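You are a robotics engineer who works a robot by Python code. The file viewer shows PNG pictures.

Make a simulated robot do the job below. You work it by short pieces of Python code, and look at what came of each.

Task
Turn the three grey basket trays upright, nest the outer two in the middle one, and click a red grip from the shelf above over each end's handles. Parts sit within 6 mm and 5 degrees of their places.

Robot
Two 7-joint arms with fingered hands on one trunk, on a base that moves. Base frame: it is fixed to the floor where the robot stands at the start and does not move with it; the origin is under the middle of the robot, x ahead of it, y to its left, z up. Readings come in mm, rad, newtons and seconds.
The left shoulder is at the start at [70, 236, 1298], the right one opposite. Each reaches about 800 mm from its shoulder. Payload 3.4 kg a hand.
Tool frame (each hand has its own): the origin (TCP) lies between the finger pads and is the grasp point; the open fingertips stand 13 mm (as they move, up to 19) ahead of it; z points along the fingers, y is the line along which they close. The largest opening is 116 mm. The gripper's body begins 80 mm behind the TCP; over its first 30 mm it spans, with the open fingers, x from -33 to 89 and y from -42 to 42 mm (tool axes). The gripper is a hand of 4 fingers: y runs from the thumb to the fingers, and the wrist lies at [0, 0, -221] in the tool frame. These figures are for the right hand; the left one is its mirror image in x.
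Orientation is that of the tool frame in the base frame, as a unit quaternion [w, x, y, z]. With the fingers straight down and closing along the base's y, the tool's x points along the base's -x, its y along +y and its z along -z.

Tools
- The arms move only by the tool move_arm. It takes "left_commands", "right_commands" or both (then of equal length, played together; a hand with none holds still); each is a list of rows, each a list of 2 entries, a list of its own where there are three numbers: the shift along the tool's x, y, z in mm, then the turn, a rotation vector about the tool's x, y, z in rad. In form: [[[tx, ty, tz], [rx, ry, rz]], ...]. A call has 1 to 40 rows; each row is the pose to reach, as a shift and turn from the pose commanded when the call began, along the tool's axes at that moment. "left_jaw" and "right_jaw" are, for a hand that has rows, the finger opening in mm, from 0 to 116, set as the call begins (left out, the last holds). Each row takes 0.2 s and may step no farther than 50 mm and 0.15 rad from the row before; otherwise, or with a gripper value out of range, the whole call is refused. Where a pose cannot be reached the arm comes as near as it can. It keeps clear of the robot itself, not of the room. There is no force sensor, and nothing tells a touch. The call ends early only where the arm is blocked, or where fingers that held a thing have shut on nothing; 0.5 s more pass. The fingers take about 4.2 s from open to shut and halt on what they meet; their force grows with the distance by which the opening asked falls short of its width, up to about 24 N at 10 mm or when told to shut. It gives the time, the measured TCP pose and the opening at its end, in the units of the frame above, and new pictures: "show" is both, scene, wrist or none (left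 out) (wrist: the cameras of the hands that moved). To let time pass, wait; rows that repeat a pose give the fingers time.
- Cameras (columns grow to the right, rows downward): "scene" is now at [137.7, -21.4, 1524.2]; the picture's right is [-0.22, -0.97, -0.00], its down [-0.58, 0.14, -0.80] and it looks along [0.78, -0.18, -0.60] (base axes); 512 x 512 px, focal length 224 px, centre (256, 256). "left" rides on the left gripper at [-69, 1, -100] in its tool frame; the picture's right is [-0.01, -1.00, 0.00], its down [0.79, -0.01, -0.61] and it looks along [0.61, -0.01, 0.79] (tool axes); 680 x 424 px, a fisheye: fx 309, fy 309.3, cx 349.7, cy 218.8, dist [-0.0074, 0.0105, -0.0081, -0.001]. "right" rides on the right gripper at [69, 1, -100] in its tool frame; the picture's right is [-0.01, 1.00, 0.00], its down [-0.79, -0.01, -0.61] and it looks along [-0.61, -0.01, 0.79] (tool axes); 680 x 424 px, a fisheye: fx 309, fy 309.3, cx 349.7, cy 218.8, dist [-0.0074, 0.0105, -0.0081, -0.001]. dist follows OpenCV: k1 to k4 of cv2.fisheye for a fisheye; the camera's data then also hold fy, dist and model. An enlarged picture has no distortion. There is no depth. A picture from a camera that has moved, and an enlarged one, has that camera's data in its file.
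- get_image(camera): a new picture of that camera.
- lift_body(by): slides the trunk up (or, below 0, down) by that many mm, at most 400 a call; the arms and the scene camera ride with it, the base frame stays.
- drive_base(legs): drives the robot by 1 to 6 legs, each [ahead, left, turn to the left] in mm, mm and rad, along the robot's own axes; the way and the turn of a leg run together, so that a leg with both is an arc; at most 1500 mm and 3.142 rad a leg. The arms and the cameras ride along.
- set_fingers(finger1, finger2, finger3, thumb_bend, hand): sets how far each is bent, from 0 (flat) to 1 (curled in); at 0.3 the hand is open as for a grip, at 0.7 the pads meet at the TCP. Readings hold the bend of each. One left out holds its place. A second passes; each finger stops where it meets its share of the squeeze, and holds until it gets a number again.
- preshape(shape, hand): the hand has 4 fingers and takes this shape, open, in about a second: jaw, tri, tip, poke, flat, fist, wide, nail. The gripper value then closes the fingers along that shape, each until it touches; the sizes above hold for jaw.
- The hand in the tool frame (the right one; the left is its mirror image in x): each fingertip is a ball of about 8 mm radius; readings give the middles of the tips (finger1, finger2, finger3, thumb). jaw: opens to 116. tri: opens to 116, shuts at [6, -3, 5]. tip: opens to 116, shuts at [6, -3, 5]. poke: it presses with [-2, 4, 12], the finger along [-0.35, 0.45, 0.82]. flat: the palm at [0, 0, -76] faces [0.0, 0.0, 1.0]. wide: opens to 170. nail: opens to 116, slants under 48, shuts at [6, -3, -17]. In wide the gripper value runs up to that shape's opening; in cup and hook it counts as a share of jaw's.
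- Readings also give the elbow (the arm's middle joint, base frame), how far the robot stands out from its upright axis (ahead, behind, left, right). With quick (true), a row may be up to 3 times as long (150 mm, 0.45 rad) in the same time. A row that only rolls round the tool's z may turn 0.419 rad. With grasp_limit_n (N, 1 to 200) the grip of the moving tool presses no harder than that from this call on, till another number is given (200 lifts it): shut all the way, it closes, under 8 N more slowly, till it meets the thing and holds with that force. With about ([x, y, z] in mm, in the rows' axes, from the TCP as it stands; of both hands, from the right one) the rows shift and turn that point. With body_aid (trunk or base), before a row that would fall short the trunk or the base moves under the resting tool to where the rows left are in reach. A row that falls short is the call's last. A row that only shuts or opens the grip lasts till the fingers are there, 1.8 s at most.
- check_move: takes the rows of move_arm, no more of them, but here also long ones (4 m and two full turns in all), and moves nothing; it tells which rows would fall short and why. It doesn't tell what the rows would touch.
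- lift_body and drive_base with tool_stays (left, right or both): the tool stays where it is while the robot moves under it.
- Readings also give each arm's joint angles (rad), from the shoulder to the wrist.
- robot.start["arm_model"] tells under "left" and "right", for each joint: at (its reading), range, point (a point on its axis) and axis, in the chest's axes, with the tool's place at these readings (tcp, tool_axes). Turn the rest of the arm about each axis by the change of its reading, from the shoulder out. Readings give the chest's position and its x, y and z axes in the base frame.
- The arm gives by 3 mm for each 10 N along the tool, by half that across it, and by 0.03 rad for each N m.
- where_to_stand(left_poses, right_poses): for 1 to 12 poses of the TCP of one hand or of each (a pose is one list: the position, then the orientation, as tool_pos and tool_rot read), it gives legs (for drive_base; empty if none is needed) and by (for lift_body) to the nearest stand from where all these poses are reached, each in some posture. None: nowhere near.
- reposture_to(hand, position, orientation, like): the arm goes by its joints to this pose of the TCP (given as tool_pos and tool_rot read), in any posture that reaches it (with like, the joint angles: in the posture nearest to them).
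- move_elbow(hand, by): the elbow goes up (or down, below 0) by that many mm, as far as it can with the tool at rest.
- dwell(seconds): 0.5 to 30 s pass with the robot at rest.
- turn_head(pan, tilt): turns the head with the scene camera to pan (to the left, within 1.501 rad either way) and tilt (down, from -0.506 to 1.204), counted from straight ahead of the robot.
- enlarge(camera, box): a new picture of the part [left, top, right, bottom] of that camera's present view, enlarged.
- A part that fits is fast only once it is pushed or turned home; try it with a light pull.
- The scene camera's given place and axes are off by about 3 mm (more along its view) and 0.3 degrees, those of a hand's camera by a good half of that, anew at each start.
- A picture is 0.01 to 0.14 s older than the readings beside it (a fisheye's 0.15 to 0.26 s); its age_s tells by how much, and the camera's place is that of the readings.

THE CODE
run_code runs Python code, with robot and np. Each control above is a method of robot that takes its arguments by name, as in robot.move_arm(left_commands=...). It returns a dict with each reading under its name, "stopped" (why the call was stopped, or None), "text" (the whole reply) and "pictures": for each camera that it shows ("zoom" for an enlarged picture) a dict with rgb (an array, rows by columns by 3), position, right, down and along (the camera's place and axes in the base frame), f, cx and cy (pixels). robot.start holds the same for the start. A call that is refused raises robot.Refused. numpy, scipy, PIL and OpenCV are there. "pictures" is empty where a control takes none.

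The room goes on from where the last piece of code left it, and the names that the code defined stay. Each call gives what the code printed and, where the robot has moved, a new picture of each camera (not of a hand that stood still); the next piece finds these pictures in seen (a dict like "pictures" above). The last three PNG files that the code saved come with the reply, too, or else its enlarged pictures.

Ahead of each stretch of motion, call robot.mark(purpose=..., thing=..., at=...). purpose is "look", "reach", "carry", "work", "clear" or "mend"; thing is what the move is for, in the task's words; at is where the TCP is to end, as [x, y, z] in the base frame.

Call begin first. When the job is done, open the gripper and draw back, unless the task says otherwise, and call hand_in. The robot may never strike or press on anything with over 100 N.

Request:
begin()

```text
The code runs in /workdir/runs/start0.
time: 0.0
left_tool_pos: [411.4, 13.4, 1452.9]
left_tool_rot: [0.0, 0.0, 1.0, 0.0]
left_width: 116.1
left_shape: jaw
left_bend: [0.3, 0.3, 0.3, 0.3]
left_fingertips: [[-19.0, 66.0, 5.3], [18.6, 66.3, 5.4], [19.2, -65.3, 5.9], [-19.2, -66.3, 4.7]]
left_joint angles: [2.581, -0.01, -1.955, 0.82, -0.572, 2.009, -0.71]
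left_elbow: [222.9, 204.6, 1524.1]
right_tool_pos: [321.7, -349.8, 1460.2]
right_tool_rot: [-0.001, 0.0, 1.0, 0.0]
right_width: 116.0
right_shape: jaw
right_bend: [0.3, 0.3, 0.3, 0.3]
right_fingertips: [[18.5, 65.9, 5.0], [-18.8, 66.0, 4.6], [-19.6, -66.4, 4.8], [18.3, -65.5, 4.6]]
right_joint angles: [0.18, 2.559, 0.279, 1.443, -0.546, 2.005, 1.745]
right_elbow: [53.9, -381.7, 1531.7]
trunk travel left (down, up): [-804.0, 136.0]
robot x, y, heading: [-2.3, 1.3, 0.004]
stands out: [507.0, 263.0, 296.0, 451.0]
chest position: [2.0, -0.6, 1298.1]
chest axes: [[1.0, 0.0, -0.0018], [0.0, 1.0, 0.0012], [0.0018, -0.0012, 1.0]]
head pan, tilt: [-0.227, 0.641]
at 0 s; pictures: scene, right, left
```

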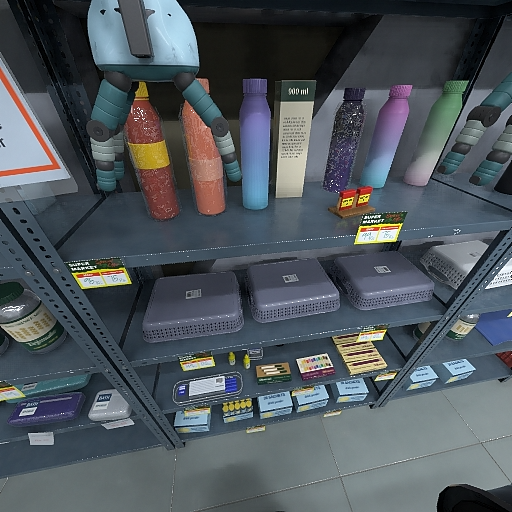

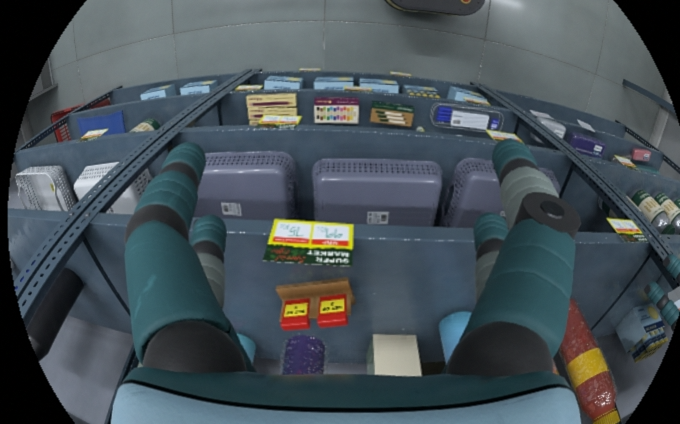

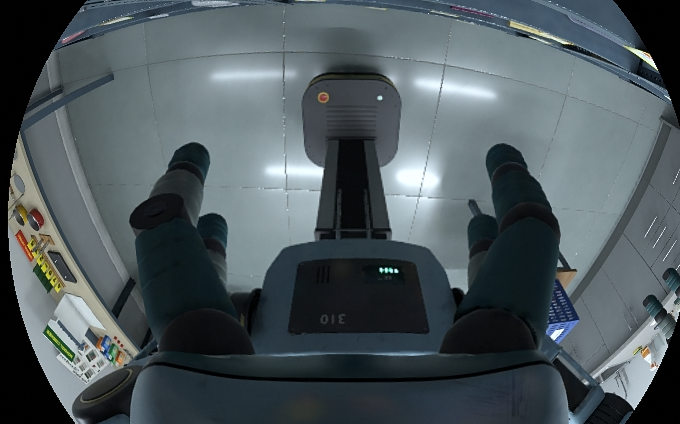

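```python
import json
print(robot.start.keys())
print(robot.start['arm_model'])
for k,p in robot.start['pictures'].items():
    print(k,{a:b for a,b in p.items() if a!='rgb'})
r=robot.enlarge(camera='scene',box=[130,220,290,380])
r=robot.enlarge(camera='scene',box=[310,165,390,245])
r=robot.enlarge(camera='right',box=[265,260,365,345])
```

```text
dict_keys(['stopped', 'text', 'time', 'left_tool_pos', 'left_tool_rot', 'left_width', 'left_shape', 'left_bend', 'left_fingertips', 'left_joint angles', 'left_elbow', 'right_tool_pos', 'right_tool_rot', 'right_width', 'right_shape', 'right_bend', 'right_fingertips', 'right_joint angles', 'right_elbow', 'trunk travel left (down, up)', 'robot x, y, heading', 'stands out', 'chest position', 'chest axes', 'head pan, tilt', 'pictures', 'arm_model'])
{'left': {'at': [2.58134, -0.00995, -1.95459, 0.821, -0.57212, 2.00887, -0.71087], 'range': [[-1.15192, 2.96706], [-0.40143, 2.56563], [-2.56563, 2.56563], [0.03491, 2.51327], [-2.86234, 2.86234], [-2.00713, 2.00713], [-3.00197, 3.00197]], 'point': [[67.6, 170.7, 0.0], [67.6, 237.6, -0.1], [111.1, 236.9, 69.5], [221.5, 208.6, 226.0], [283.8, 160.0, 289.3], [405.6, 18.6, 377.6], [405.8, 18.5, 322.6]], 'axis': [[0.0, -1.0, 0.0012], [-0.848, 0.0006, 0.5299], [-0.5299, 0.009, -0.848], [0.7883, 0.3739, -0.4886], [-0.5899, 0.6849, -0.4277], [0.7574, 0.653, 0.001], [-0.0033, 0.0023, 1.0]], 'slides': [False, False, False, False, False, False, False], 'tcp': [406.3, 18.1, 156.2], 'tool_axes': [[-1.0, -0.0006, -0.0033], [-0.0006, 1.0, -0.0023], [0.0033, -0.0023, -1.0]]}, 'right': {'at': [0.18047, 2.55953, 0.27908, 1.44409, -0.54646, 2.00556, 1.74603], 'range': [[-1.15192, 2.96706], [-0.40143, 2.56563], [-2.56563, 2.56563], [0.03491, 2.51327], [-2.86234, 2.86234], [-2.00713, 2.00713], [-3.00197, 3.00197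]], 'point': [[67.6, -167.7, 0.4], [67.6, -234.6, 0.5], [55.2, -279.6, 67.9], [52.5, -378.1, 234.6], [131.5, -379.0, 298.0], [315.4, -346.1, 385.6], [315.6, -346.2, 330.6]], 'axis': [[0.0, -1.0, 0.0012], [-0.9834, -0.0002, -0.1814], [-0.1515, -0.5488, 0.8221], [-0.3668, 0.8035, 0.4688], [0.8914, 0.1593, 0.4243], [-0.175, 0.9846, -0.002], [0.0036, -0.0014, -1.0]], 'slides': [False, False, False, False, False, False, False], 'tcp': [316.3, -346.5, 164.2], 'tool_axes': [[-1.0, -0.0008, -0.0036], [-0.0008, 1.0, -0.0014], [0.0036, -0.0014, -1.0]]}}
scene {'position': array([ 137.7,  -21.4, 1524.2]), 'right': array([-2.248e-01, -9.744e-01, -7.000e-04]), 'down': array([-0.5839,  0.1353, -0.8005]), 'along': array([ 0.7801, -0.1796, -0.5993]), 'f': 224.5, 'cx': 256.0, 'cy': 256.0, 'age_s': 0.024}
right {'position': array([ 251.7, -349.4, 1560.4]), 'right': array([0.0089, 1.    , 0.0013]), 'down': array([ 0.7951, -0.0077,  0.6063]), 'along': array([ 0.6063, -0.0044, -0.7952]), 'f': 309.0, 'cx': 349.7, 'cy': 218.8, 'fy': 309.3, 'dist': array([-0.0074,  0.0105, -0.0081, -0.001 ]), 'model': 'fisheye', 'age_s': 0.248}
left {'position': array([ 479.4,   14.2, 1553.5]), 'right': array([ 1.04e-02, -1.00e+00,  3.00e-04]), 'down': array([-0.7954, -0.0082,  0.6061]), 'along': array([-0.6061, -0.0065, -0.7954]), 'f': 309.0, 'cx': 349.7, 'cy': 218.8, 'fy': 309.3, 'dist': array([-0.0074,  0.0105, -0.0081, -0.001 ]), 'model': 'fisheye', 'age_s': 0.231}
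at 0 s; pictures: 002_zoom.png, 003_zoom.png, 004_zoom.png
```

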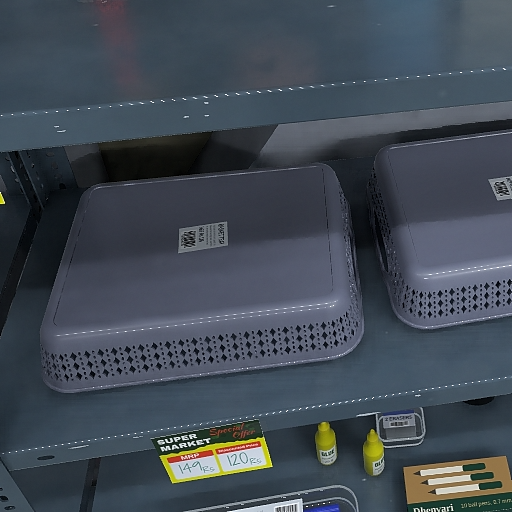

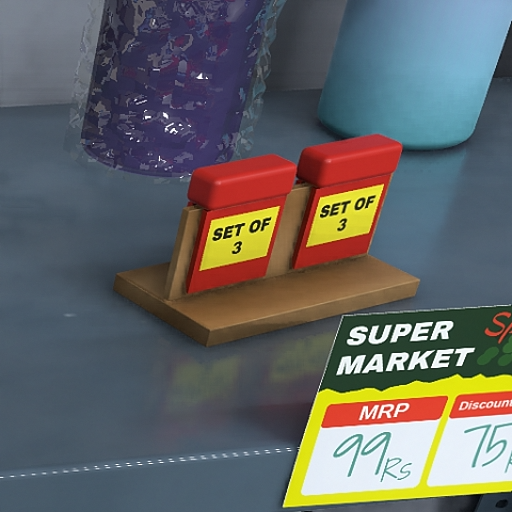

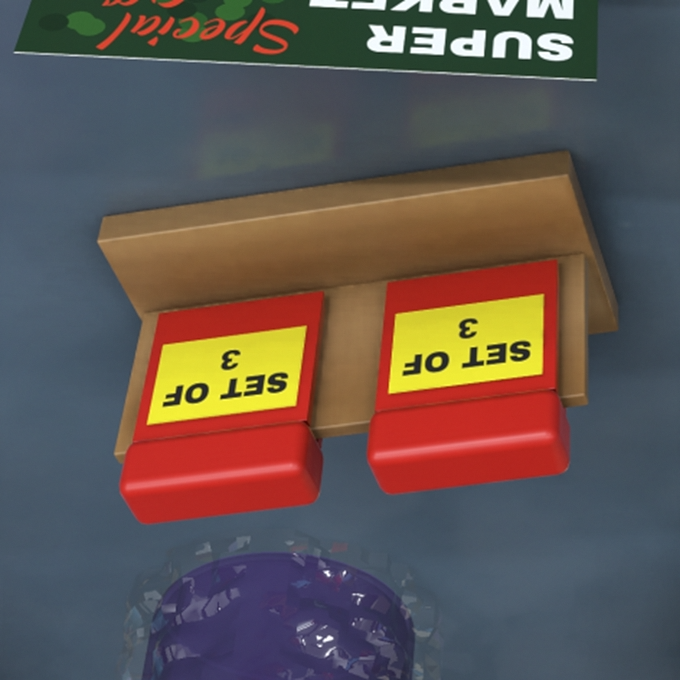

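```python
import os
print(os.listdir('.'))
Z={}
def zoom(cam,box,name=None):
    r=robot.enlarge(camera=cam,box=box)
    p=r['pictures']['zoom']
    if name: Z[name]=p
    return p
p=zoom('scene',[230,230,350,350],'s_mid')
print({a:b for a,b in p.items() if a!='rgb'})
p=zoom('scene',[325,215,445,335],'s_right')
p=zoom('right',[290,130,460,250],'r_mid')
print({a:b for a,b in p.items() if a!='rgb'})
```

```text
['now.json', '.link', '.new', '.mark', '.shown', 'printed.txt', 'pics']
{'position': array([ 137.7,  -21.4, 1524.2]), 'right': array([-2.248e-01, -9.744e-01, -7.000e-04]), 'down': array([-0.5839,  0.1353, -0.8005]), 'along': array([ 0.7801, -0.1796, -0.5993]), 'f': 957.7, 'cx': 110.9, 'cy': 110.9, 'age_s': 0.024}
{'position': array([ 251.7, -349.4, 1560.4]), 'right': array([0.0089, 1.    , 0.0013]), 'down': array([ 0.7951, -0.0077,  0.6063]), 'along': array([ 0.6063, -0.0044, -0.7952]), 'f': 1160.1, 'cx': 233.6, 'cy': 458.0, 'age_s': 0.248}
at 0 s; pictures: 005_zoom.png, 006_zoom.png, 007_zoom.png
```

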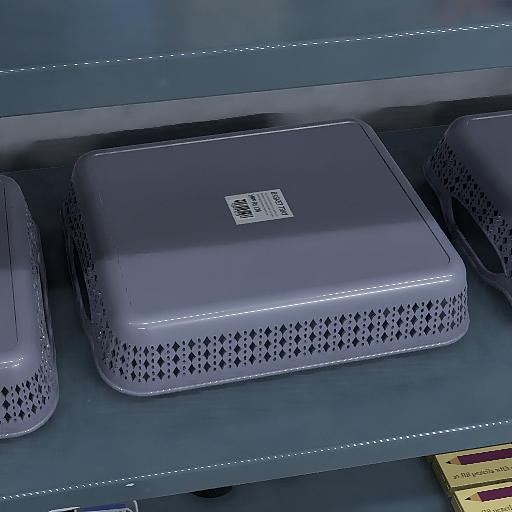

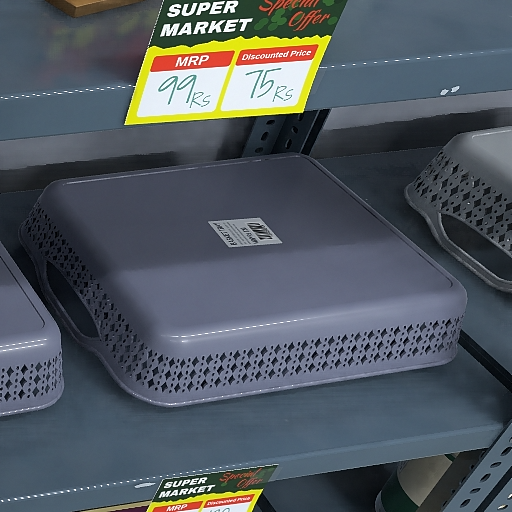

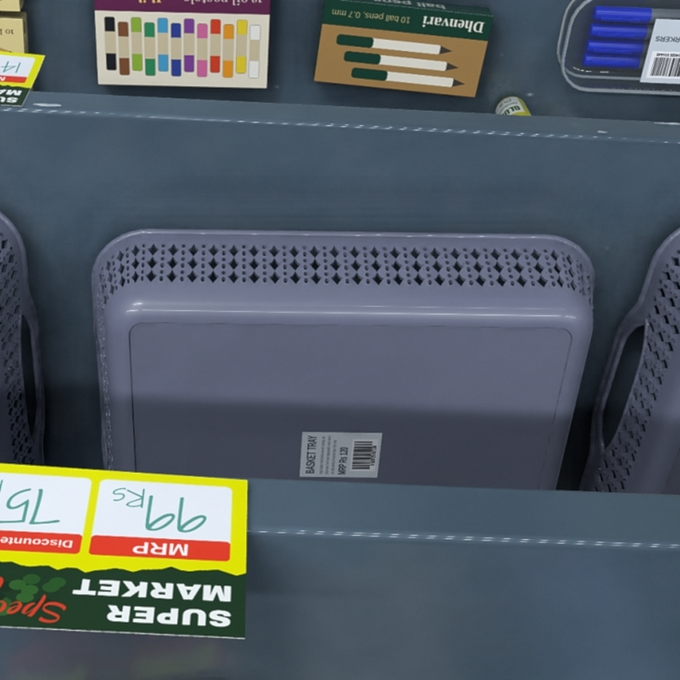

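```python
import cv2
from PIL import Image, ImageDraw
np.set_printoptions(precision=1,suppress=True)
def ray(p,u,v):
    if p.get('model')=='fisheye':
        K=np.array([[p['f'],0,p['cx']],[0,p['fy'],p['cy']],[0,0,1]])
        x,y=cv2.fisheye.undistortPoints(np.array([[[u,v]]],float),K,np.array(p['dist'],float))[0,0]
    else:
        x,y=(u-p['cx'])/p['f'],(v-p['cy'])/p['f']
    d=x*np.array(p['right'])+y*np.array(p['down'])+np.array(p['along'])
    return np.array(p['position'],float),d/np.linalg.norm(d)
def tri(*obs):
    A=np.zeros((3,3));b=np.zeros(3);R=[]
    for p,u,v in obs:
        o,d=ray(p,u,v);M=np.eye(3)-np.outer(d,d);A+=M;b+=M@o;R.append((o,M))
    X=np.linalg.solve(A,b)
    return X,[round(float(np.linalg.norm(M@(X-o))),1) for o,M in R]
def onz(p,u,v,z):
    o,d=ray(p,u,v);return o+d*(z-o[2])/d[2]
def onplane(p,u,v,n,c):
    o,d=ray(p,u,v);n=np.array(n,float);return o+d*(c-n@o)/(n@d)
def proj(p,X):
    X=np.atleast_2d(np.array(X,float))-p['position']
    c=np.stack([X@p['right'],X@p['down'],X@p['along']],1)
    if p.get('model')=='fisheye':
        r=np.hypot(c[:,0],c[:,1]);th=np.arctan2(r,c[:,2]);k=p['dist']
        td=th*(1+k[0]*th**2+k[1]*th**4+k[2]*th**6+k[3]*th**8)
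        return np.stack([p['cx']+p['f']*td*c[:,0]/r,p['cy']+p['fy']*td*c[:,1]/r],1)
    return np.stack([p['cx']+p['f']*c[:,0]/c[:,2],p['cy']+p['f']*c[:,1]/c[:,2]],1)
zoom('scene',[310,165,390,245],'s_grip'); zoom('right',[265,260,365,345],'r_grip'); zoom('scene',[130,220,290,380],'s_left')
print('label',tri((Z['s_mid'],259,207),(Z['r_mid'],340,455)))
print('tag bl',tri((Z['s_grip'],283,507),(Z['r_mid'],247,481)))
print('tag tl',tri((Z['s_grip'],343,315),(Z['r_mid'],245,637)))
print('stand front-left top',tri((Z['s_grip'],210,331),(Z['r_grip'],568,175)))
print('stand front-left bot',tri((Z['s_grip'],207,347),(Z['r_grip'],570,151)))
print('stand front-right top',tri((Z['s_grip'],420,279),(Z['r_grip'],98,241)))
print('stand front-right bot',tri((Z['s_grip'],416,294),(Z['r_grip'],105,216)))
print('L grip leg bl',tri((Z['s_grip'],187,293),(Z['r_grip'],558,259)))
print('L grip leg br',tri((Z['s_grip'],266,276),(Z['r_grip'],387,282)))
print('R grip leg bl',tri((Z['s_grip'],294,269),(Z['r_grip'],324,291)))
print('R grip leg br',tri((Z['s_grip'],367,253),(Z['r_grip'],159,313)))
print('L label tl',tri((Z['s_grip'],211,220),(Z['r_grip'],543,374)))
print('L label tr',tri((Z['s_grip'],278,206),(Z['r_grip'],388,395)))
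zoom('right',[170,120,310,240],'r_right');zoom('right',[420,120,620,260],'r_left');zoom('scene',[40,150,220,330],'s_upl')
```

```text
label (array([ 706.7, -283.7,  961.1]), [0.1, 0.1])
tag bl (array([ 515.3, -346.4, 1228.6]), [0.0, 0.0])
tag tl (array([ 517. , -347.8, 1305.2]), [0.1, 0.1])
stand front-left top (array([ 594.6, -354.4, 1260.6]), [0.3, 0.3])
stand front-left bot (array([ 593.4, -354. , 1254.2]), [0.4, 0.4])
stand front-right top (array([ 617.1, -466.5, 1260.7]), [0.0, 0.0])
stand front-right bot (array([ 615.7, -465.8, 1254.5]), [0.1, 0.1])
L grip leg bl (array([ 618.9, -357. , 1265.3]), [0.1, 0.1])
L grip leg br (array([ 626.9, -398.1, 1265.2]), [0.3, 0.3])
R grip leg bl (array([ 630.2, -413.4, 1265.2]), [0.2, 0.2])
R grip leg br (array([ 638.7, -454.4, 1264.7]), [0.3, 0.3])
L label tl (array([ 619.6, -360.2, 1296.5]), [0.3, 0.3])
L label tr (array([ 628.1, -395.6, 1295.8]), [0.4, 0.4])
at 0 s; pictures: 011_zoom.png, 012_zoom.png, 013_zoom.png
```

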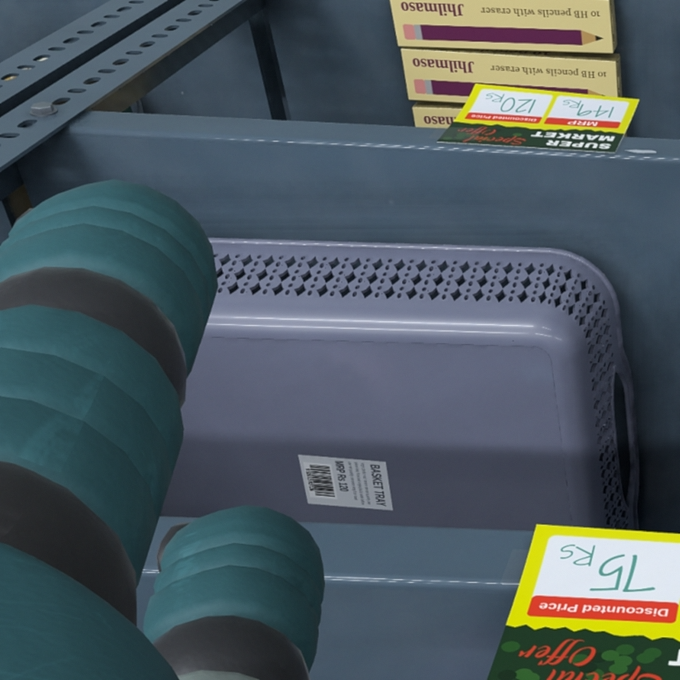

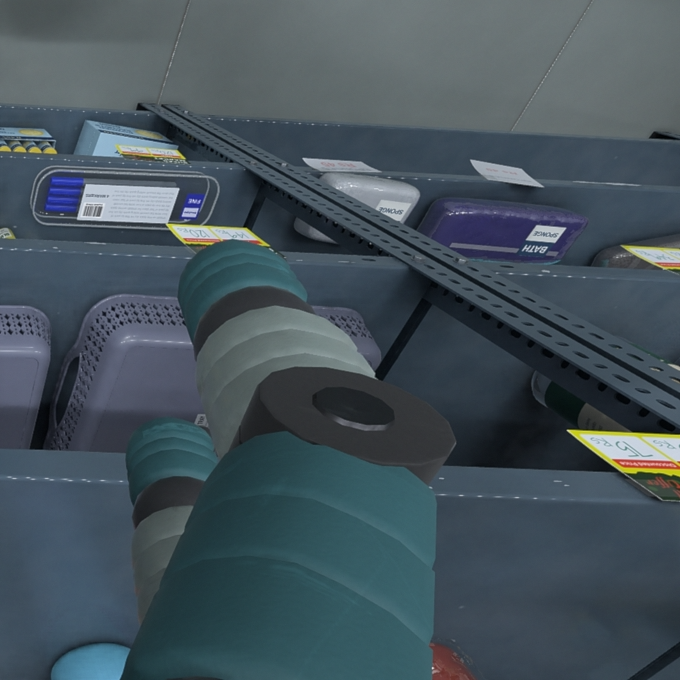

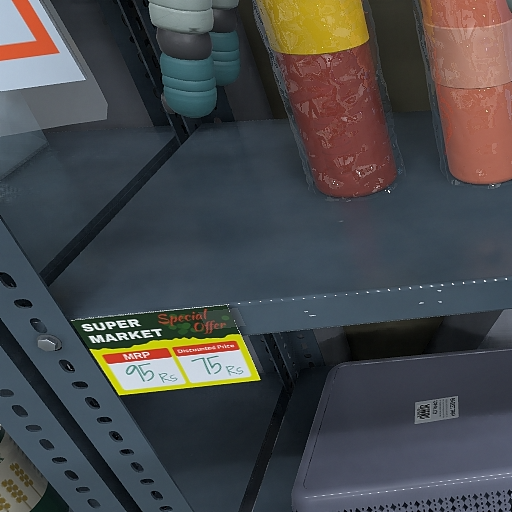

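```python
# lower right tag
print('low tag tl',tri((Z['s_right'],163,479),(Z['r_right'],614,152)))
print('low tag tr',tri((Z['s_right'],279,464),(Z['r_right'],439,141)))
print('white spot',tri((Z['s_right'],145,485),(Z['r_right'],641,152)))
print('label R',tri((Z['s_right'],245,233),(Z['r_right'],346,483)))
print('spot',tri((Z['s_mid'],130,484),(Z['r_mid'],602,131)))
def lineplane(p,a,b):
    o,d1=ray(p,*a);o,d2=ray(p,*b);n=np.cross(d1,d2);n/=np.linalg.norm(n);return n,n@o
n,c=lineplane(Z['r_mid'],(200,120),(660,141))
print('low edge',onplane(Z['s_mid'],10,497,n,c),onplane(Z['s_mid'],500,417,n,c),onplane(Z['s_left'],20,452,n,c))
n,c=lineplane(Z['r_mid'],(260,532),(670,545))
print('up edge',onplane(Z['s_mid'],10,71,n,c),onplane(Z['s_mid'],500,25,n,c),onplane(Z['s_left'],20,115,n,c))
n,c=lineplane(Z['r_mid'],(260,478),(670,494))
print('up edge bottom',onplane(Z['s_mid'],10,118,n,c),onplane(Z['s_mid'],500,67,n,c),onplane(Z['s_left'],20,150,n,c))
n,c=lineplane(Z['r_mid'],(160,229),(540,235))
print('mid tray rim',onplane(Z['s_mid'],160,394,n,c),onplane(Z['s_mid'],440,348,n,c))
zoom('scene',[325,255,375,315],'h1');zoom('scene',[225,265,285,330],'h2');zoom('scene',[390,200,512,330],'h3')
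```

```text
low tag tl (array([ 506.5, -478.8,  875.8]), [1.2, 1.2])
low tag tr (array([ 498.5, -577.7,  876.1]), [0.6, 0.6])
white spot (array([ 507.5, -464.1,  872.1]), [0.6, 0.6])
label R (array([ 677.7, -650.4,  958. ]), [0.1, 0.1])
spot (array([ 525.4, -125.7,  877.2]), [1.3, 1.3])
low edge [529.  -36.8 889.5] [ 503.6 -409.2  900.9] [543.  239.8 893.7]
up edge [ 531.6  -60.7 1255. ] [ 521.4 -325.6 1251. ] [ 540.4  130.8 1256.4]
up edge bottom [ 534.6  -59.1 1223.7] [ 516.7 -329.5 1226.1] [ 543.9  140.2 1227. ]
mid tray rim [ 580.2 -162.1  903.5] [ 577.9 -400.6  895.3]
at 0 s; pictures: 014_zoom.png, 015_zoom.png, 016_zoom.png
```

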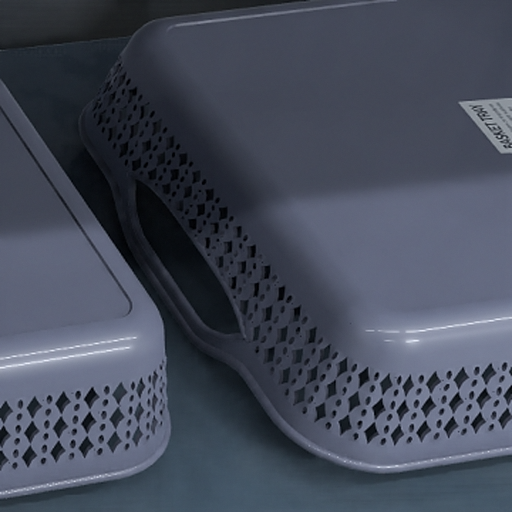

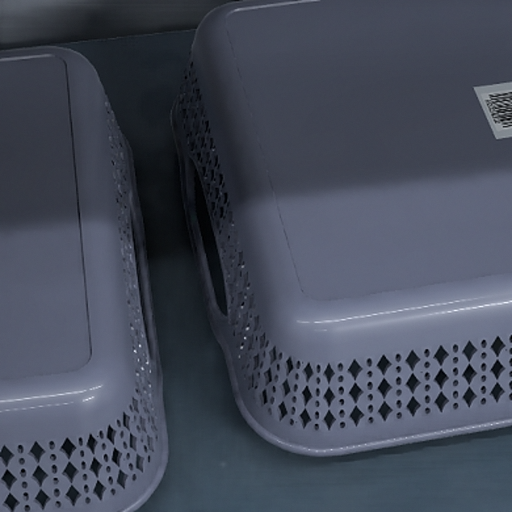

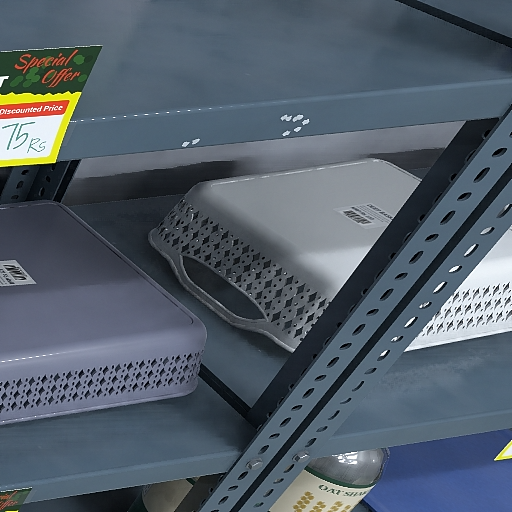

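```python
def ortho(pics,z,xr,yr,s=1.0,grid=50,name='o.png'):
    # top view: up=+x, right=-y
    W=int((yr[1]-yr[0])*s);H=int((xr[1]-xr[0])*s)
    jj,ii=np.meshgrid(np.arange(W),np.arange(H))
    X=np.stack([xr[1]-ii/s,yr[1]-jj/s,np.full(ii.shape,z)],-1).reshape(-1,3)
    out=np.zeros((H,W,3),np.uint8)
    for p in pics:
        uv=proj(p,X).reshape(H,W,2).astype(np.float32)-0.5
        im=cv2.remap(np.ascontiguousarray(p['rgb']),uv[...,0],uv[...,1],cv2.INTER_CUBIC)
        h,w=p['rgb'].shape[:2]
        m=(uv[...,0]>1)&(uv[...,0]<w-2)&(uv[...,1]>1)&(uv[...,1]<h-2)&(((X-p['position'])@p['along']).reshape(H,W)>0)
        out[m]=im[m]
    out=np.clip(255*(out/255.)**0.7,0,255).astype(np.uint8)
    I=Image.fromarray(out);d=ImageDraw.Draw(I,'RGBA')
    for x in np.arange(np.ceil(xr[0]/grid)*grid,xr[1],grid):
        d.line([(0,(xr[1]-x)*s),(W,(xr[1]-x)*s)],fill=(255,255,0,60));d.text((2,(xr[1]-x)*s),str(int(x)),fill=(255,255,0,255))
    for y in np.arange(np.ceil(yr[0]/grid)*grid,yr[1],grid):
        d.line([((yr[1]-y)*s,0),((yr[1]-y)*s,H)],fill=(255,255,0,60));d.text(((yr[1]-y)*s+2,2),str(int(y)),fill=(255,255,0,255))
    I.save(name);return I
S0=robot.start['pictures']['scene']
ortho([S0,Z['h3'],Z['s_left'],Z['s_right'],Z['s_mid']],895,(450,1000),(-950,350),1.1,name='o1.png')
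ortho([S0,Z['h3'],Z['s_left'],Z['s_right'],Z['s_mid']],960,(450,1000),(-950,350),1.1,name='o2.png')
ortho([S0,Z['s_upl'],Z['h3'],Z['s_grip']],1254,(450,1000),(-950,350),1.1,name='o3.png')
```

```text
at 0 s; pictures: o1.png, o2.png, o3.png
```

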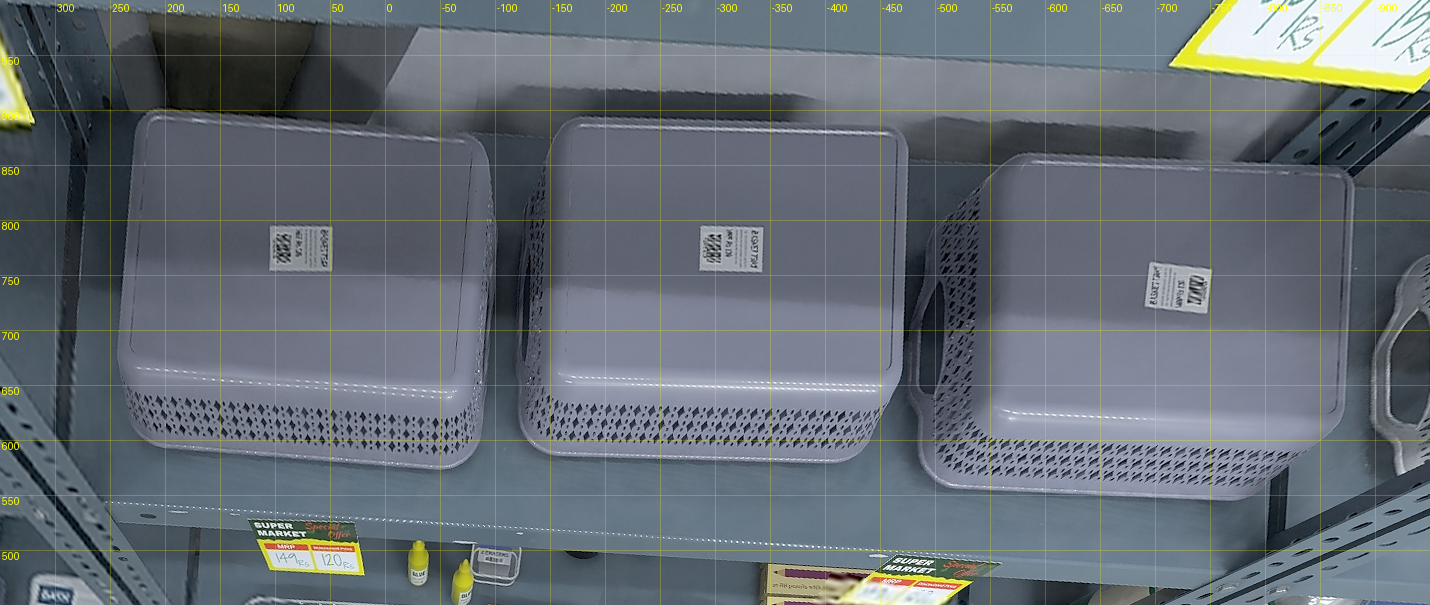

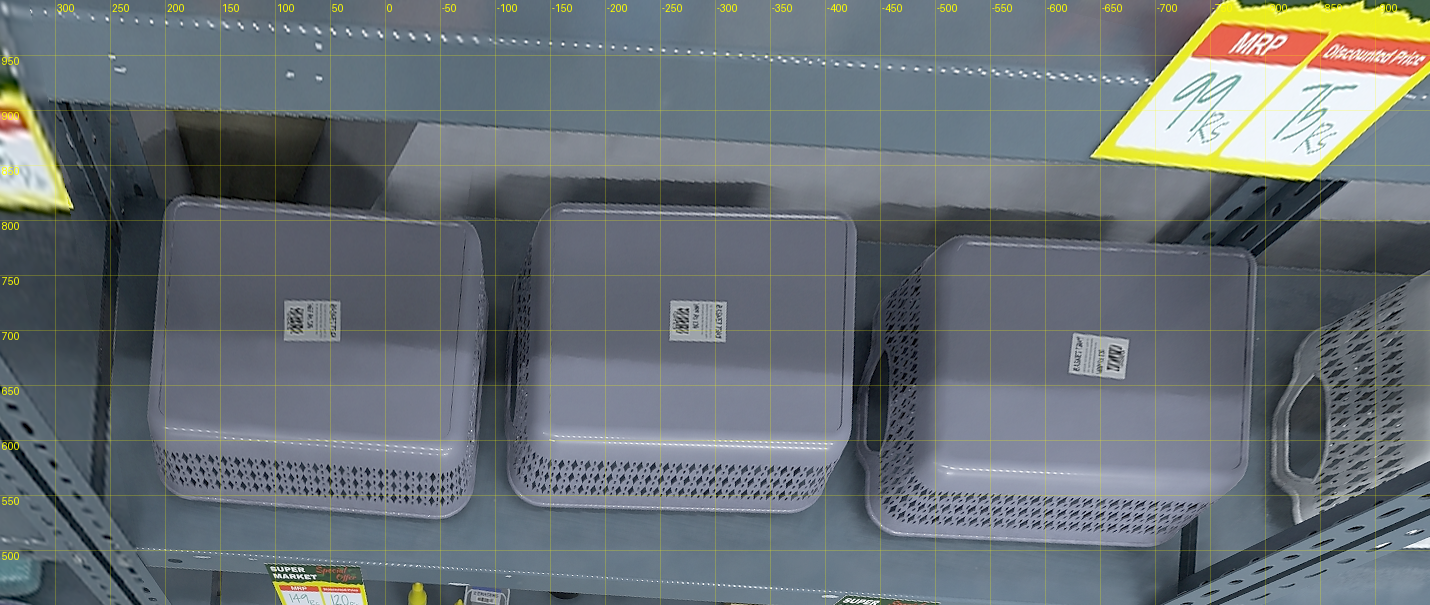

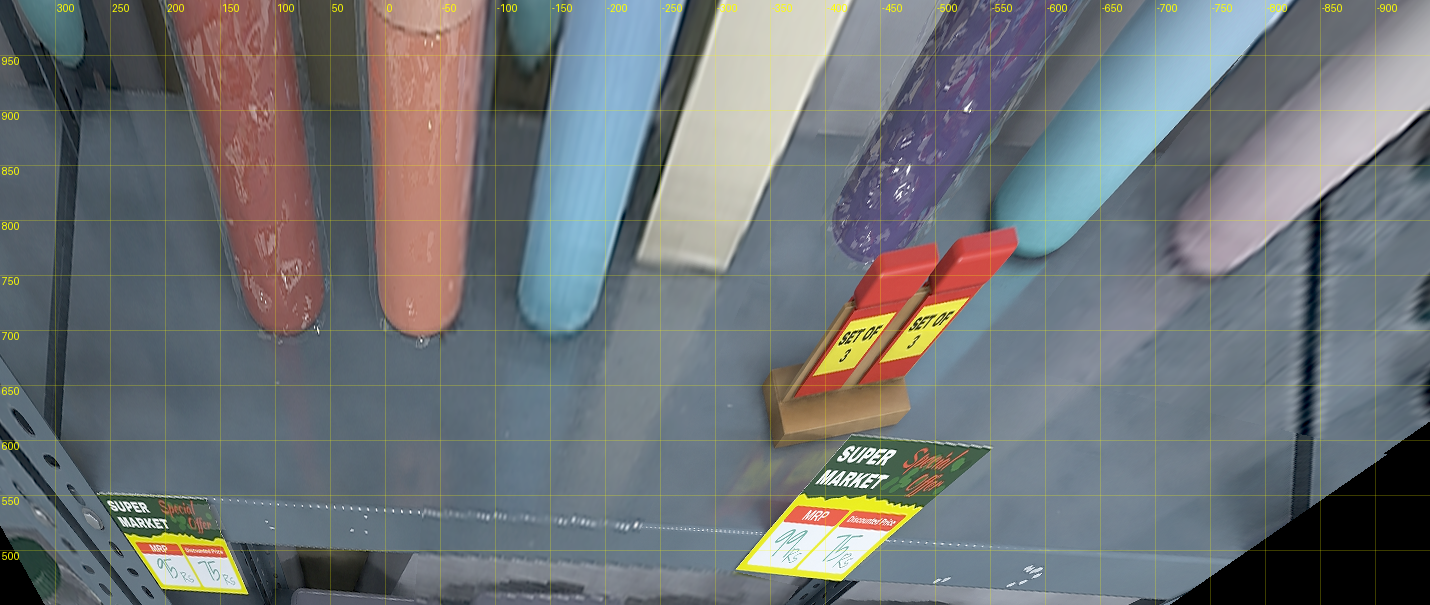

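```python
from scipy.spatial.transform import Rotation as Rot
def q2R(q): return Rot.from_quat([q[1],q[2],q[3],q[0]]).as_matrix()
def R2q(R):
    q=Rot.from_matrix(R).as_quat();return [float(q[3]),float(q[0]),float(q[1]),float(q[2])]
def plane_view(pics,O,eu,ev,ur,vr,s=2.0,grid=20,name='o.png',gam=0.7):
    W=int((ur[1]-ur[0])*s);H=int((vr[1]-vr[0])*s)
    jj,ii=np.meshgrid(np.arange(W),np.arange(H))
    X=(np.array(O,float)+(ur[0]+jj/s)[...,None]*np.array(eu,float)+(vr[1]-ii/s)[...,None]*np.array(ev,float)).reshape(-1,3)
    out=np.zeros((H,W,3),np.uint8)
    for p in pics:
        uv=proj(p,X).reshape(H,W,2).astype(np.float32)-0.5
        im=cv2.remap(np.ascontiguousarray(p['rgb']),uv[...,0],uv[...,1],cv2.INTER_CUBIC)
        h,w=p['rgb'].shape[:2]
        m=(uv[...,0]>1)&(uv[...,0]<w-2)&(uv[...,1]>1)&(uv[...,1]<h-2)&(((X-p['position'])@p['along']).reshape(H,W)>0)
        out[m]=im[m]
    out=np.clip(255*(out/255.)**gam,0,255).astype(np.uint8)
    I=Image.fromarray(out);d=ImageDraw.Draw(I,'RGBA')
    for v in np.arange(np.ceil(vr[0]/grid)*grid,vr[1],grid):
        d.line([(0,(vr[1]-v)*s),(W,(vr[1]-v)*s)],fill=(255,255,0,50));d.text((2,(vr[1]-v)*s),str(int(v)),fill=(255,255,0,255))
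    for u in np.arange(np.ceil(ur[0]/grid)*grid,ur[1],grid):
        d.line([((u-ur[0])*s,0),((u-ur[0])*s,H)],fill=(255,255,0,50));d.text(((u-ur[0])*s+2,2),str(int(u)),fill=(255,255,0,255))
    if name: I.save(name)
    return I
zoom('scene',[60,0,260,200],'lh')
plane_view([Z['lh']],[392,13.4,1452.9],[0,-1,0],[0,0,1],(-110,110),(-30,160),s=4,name='o1.png')
zoom('scene',[412,60,512,200],'rh')
Image.fromarray(Z['lh']['rgb']).save('o2.png');Image.fromarray(Z['rh']['rgb']).save('o3.png')
```

```text
at 0 s; pictures: o1.png, o2.png, o3.png
```

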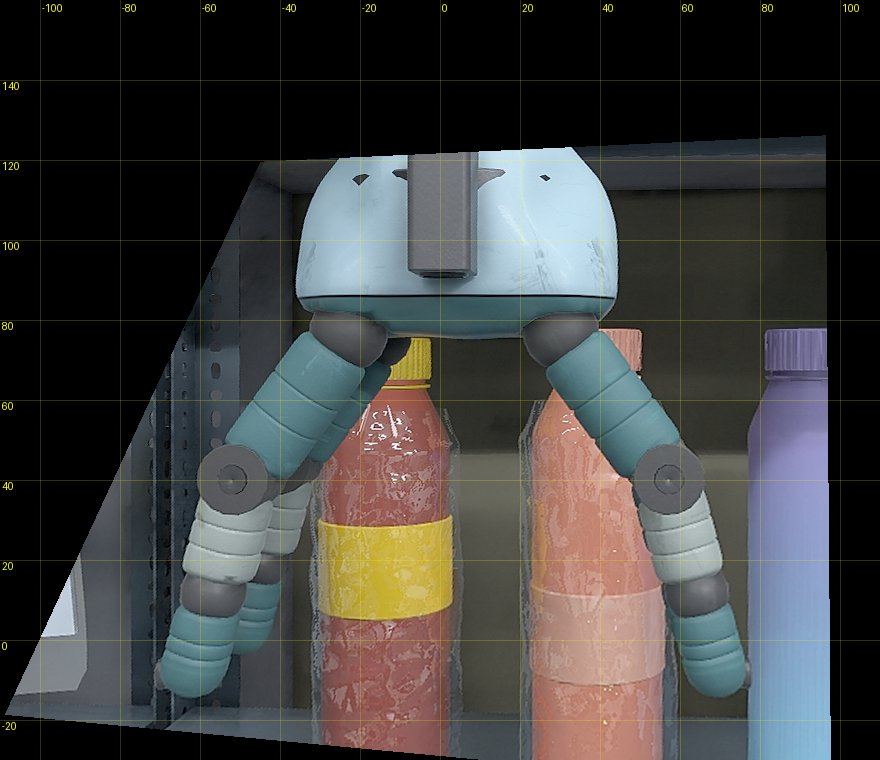

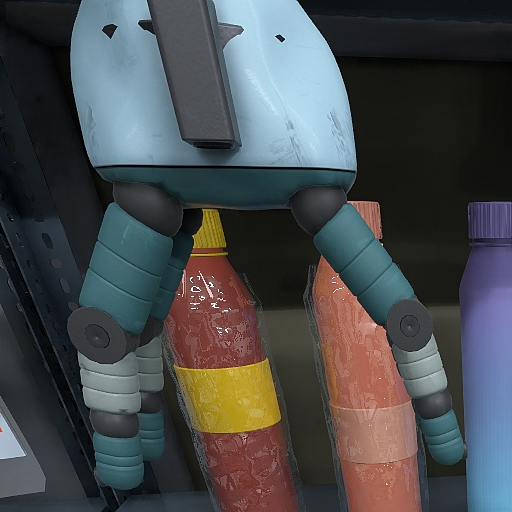

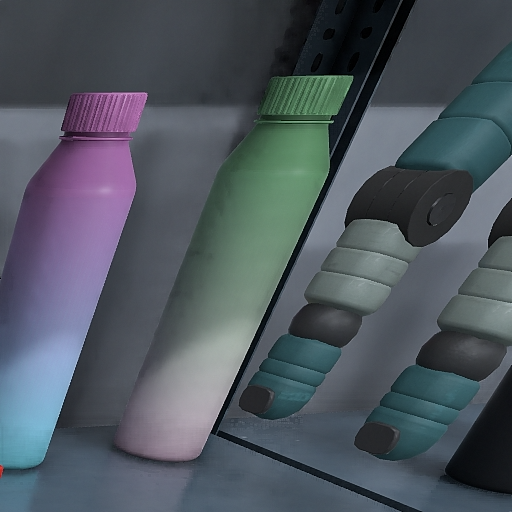

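```python
from scipy.optimize import least_squares
AM=robot.start['arm_model']
def fk(h,q):
    m=AM[h];R=np.eye(3);t=np.zeros(3);pts=[]
    for i in range(7):
        a=np.array(m['axis'][i]);a=a/np.linalg.norm(a);p=np.array(m['point'][i])
        pts.append(R@p+t)
        Ri=Rot.from_rotvec(a*(q[i]-m['at'][i])).as_matrix()
        t=R@(p-Ri@p)+t;R=R@Ri
    return R@np.array(m['tcp'])+t,R@np.array(m['tool_axes']).T,np.array(pts)
def ik(h,P,R,q0,w=0.5):
    rg=np.array(AM[h]['range']);q0=np.clip(np.array(q0,float),rg[:,0]+1e-3,rg[:,1]-1e-3)
    def f(q):
        p,r,_=fk(h,q);return np.r_[p-P,300*Rot.from_matrix(r@R.T).as_rotvec(),w*(q-q0)]
    s=least_squares(f,q0,bounds=(rg[:,0],rg[:,1]))
    return s.x,np.linalg.norm(s.fun[:6])
def Rz(a): return Rot.from_rotvec([0,0,a]).as_matrix()
def Ry(a): return Rot.from_rotvec([0,a,0]).as_matrix()
def Rx(a): return Rot.from_rotvec([a,0,0]).as_matrix()
R_F=np.array([[0,0,1],[1,0,0],[0,1,0]],float) # z fwd, y up, x left
def ori(yaw,pitch,roll): return Rz(yaw)@Ry(pitch)@R_F@Rz(roll)
D=np.radians
np.set_printoptions(precision=2,suppress=True,linewidth=160)
for h in ['left','right']:
    print(h,fk(h,[0,0,0,0.035,0,0,0]))
    print(h,fk(h,[0,0,0,1.57,0,0,0]))
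L0=robot.start['pictures']['left']
print(onz(L0,473,203,0),onz(L0,560,290,0),onz(L0,570,275,700),onz(L0,350,72,200),onz(L0,303,110,200),onz(L0,350,240,1250),onz(L0,275,260,1250))
zoom('left',[430,170,630,370])
```

```text
left (array([  87.39,  236.67, -799.23]), array([[ 0.  ,  1.  ,  0.04],
       [ 1.  , -0.  , -0.  ],
       [-0.  ,  0.04, -1.  ]]), array([[  67.6 ,  170.7 ,    0.  ],
       [  67.59,  237.6 ,   -0.06],
       [  67.72,  237.53,  -82.14],
       [  96.7 ,  237.31, -273.56],
       [  71.66,  237.18, -371.66],
       [  79.26,  236.92, -577.98],
       [  81.29,  236.82, -632.94]]))
left (array([ 621.7 ,  237.25, -301.68]), array([[ 0., -0.,  1.],
       [ 1.,  0., -0.],
       [-0.,  1.,  0.]]), array([[  67.6 ,  170.7 ,    0.  ],
       [  67.59,  237.6 ,   -0.06],
       [  67.72,  237.53,  -82.14],
       [  96.7 ,  237.31, -273.56],
       [ 193.84,  237.26, -302.1 ],
       [ 400.3 ,  237.24, -301.89],
       [ 455.3 ,  237.21, -301.83]]))
right (array([  87.57, -235.61, -798.56]), array([[-0.  ,  1.  ,  0.04],
       [ 1.  ,  0.  , -0.  ],
       [-0.  ,  0.04, -1.  ]]), array([[  67.6 , -167.7 ,    0.4 ],
       [  67.6 , -234.6 ,    0.5 ],
       [  67.79, -234.69,  -81.48],
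       [  96.83, -234.9 , -272.94],
       [  71.85, -235.03, -371.11],
       [  79.42, -235.29, -577.31],
       [  81.47, -235.33, -632.27]]))
right (array([ 621.78, -235.08, -301.  ]), array([[ 0., -0.,  1.],
       [ 1.,  0., -0.],
       [-0.,  1.,  0.]]), array([[  67.6 , -167.7 ,    0.4 ],
       [  67.6 , -234.6 ,    0.5 ],
       [  67.79, -234.69,  -81.48],
       [  96.83, -234.9 , -272.94],
       [ 194.04, -234.96, -301.42],
       [ 400.38, -235.  , -301.23],
       [ 455.38, -234.98, -301.15]]))
[-568.74 -789.8    -0.  ] [-1561.91 -2073.66     0.  ] [ -524.59 -1136.39   700.  ] [238.8   10.13 200.  ] [ 63.83 220.78 200.  ] [ 213.38   10.96 1250.  ] [ 173.82  116.67 1250.  ]
at 0 s; pictures: 019_zoom.png
```

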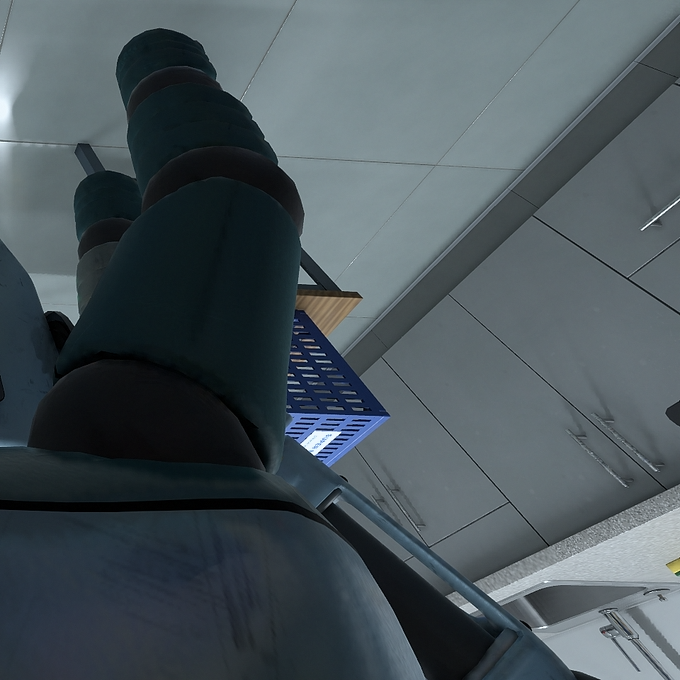

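```python
robot.mark(purpose='reach',thing='middle basket tray',at=[640,-283,945])
r=robot.drive_base(legs=[[-49,-238,-0.066]])
r=robot.turn_head(pan=0.0,tilt=0.78)
print(r['text'])
S1=r['pictures']['scene'];last=r
print({a:b for a,b in S1.items() if a!='rgb'})
```

```text
time: 3.3
left_tool_pos: [355.5, -251.3, 1452.4]
left_tool_rot: [0.0, 0.033, 0.999, 0.0]
left_width: 116.1
left_shape: jaw
left_bend: [0.3, 0.3, 0.3, 0.3]
left_fingertips: [[-19.0, 66.0, 5.3], [18.6, 66.3, 5.4], [19.2, -65.3, 5.9], [-19.2, -66.3, 4.7]]
left_joint angles: [2.581, -0.01, -1.955, 0.822, -0.572, 2.009, -0.71]
left_elbow: [182.7, -45.5, 1522.4]
right_tool_pos: [240.3, -609.1, 1459.8]
right_tool_rot: [0.0, 0.033, 0.999, 0.001]
right_width: 116.0
right_shape: jaw
right_bend: [0.3, 0.3, 0.3, 0.3]
right_fingertips: [[18.5, 65.9, 5.0], [-18.8, 66.0, 4.6], [-19.6, -66.4, 4.8], [18.3, -65.5, 4.6]]
right_joint angles: [0.18, 2.56, 0.279, 1.442, -0.545, 2.007, 1.745]
right_elbow: [-27.5, -620.0, 1533.3]
trunk travel left (down, up): [-804.0, 136.0]
robot x, y, heading: [-56.1, -239.7, -0.066]
stands out: [507.0, 263.0, 295.0, 452.0]
chest position: [-53.9, -239.0, 1297.6]
chest axes: [[0.9977, -0.0672, -0.0017], [0.0672, 0.9977, 0.0015], [0.0016, -0.0016, 1.0]]
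head pan, tilt: [0.0, 0.778]
{'position': array([  77.8, -248.6, 1512.6]), 'right': array([-0.07, -1.  , -0.  ]), 'down': array([-0.7 ,  0.05, -0.71]), 'along': array([ 0.71, -0.05, -0.7 ]), 'f': 224.5, 'cx': 256.0, 'cy': 256.0, 'age_s': 0.02}
at 3 s; pictures: scene, right, left
```

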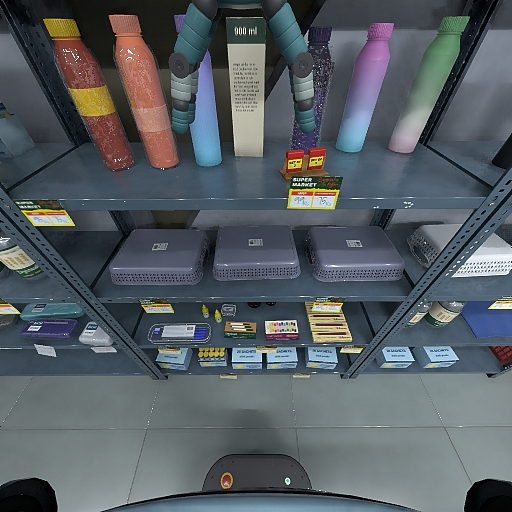

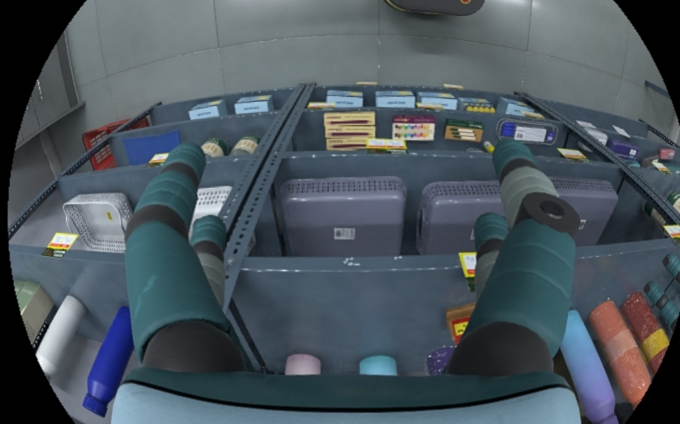

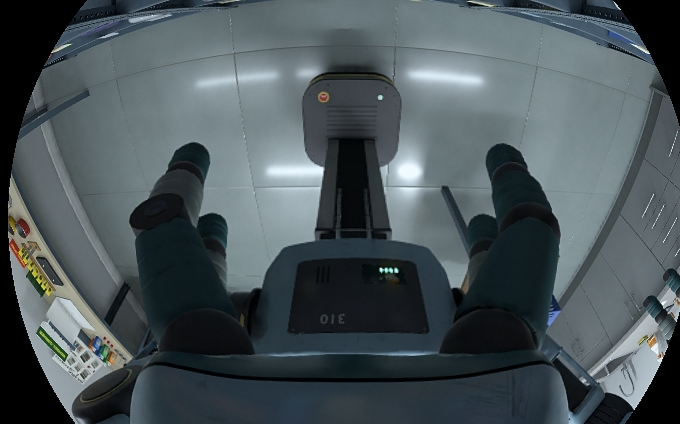

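```python
zoom('scene',[100,210,220,330],'s1_left');zoom('scene',[295,210,415,330],'s1_right');zoom('scene',[200,205,315,320],'s1_mid')
zoom('right',[270,130,420,265],'r1_right');zoom('scene',[270,135,340,205],'s1_grip');zoom('right',[425,290,495,360],'r1_grip')
def show(names,fn='o1.png',gam=0.8,scale=1):
    ims=[(Z[n]['rgb'] if isinstance(n,str) else (n['rgb'] if isinstance(n,dict) else np.array(n))) for n in names]
    H=max(i.shape[0] for i in ims)
    o=np.concatenate([np.pad(i,((0,H-i.shape[0]),(0,0),(0,0))) for i in ims],1)
    o=np.clip(255*(o/255.)**gam,0,255).astype(np.uint8)
    I=Image.fromarray(o)
    if scale!=1: I=I.resize((int(I.width*scale),int(I.height*scale)),Image.BICUBIC)
    I.save(fn)
show(['s1_left','s1_mid','s1_right']);show(['r1_right'],'o2.png');show(['s1_grip','r1_grip'],'o3.png')
```

```text
at 3 s; pictures: o1.png, o2.png, o3.png
```

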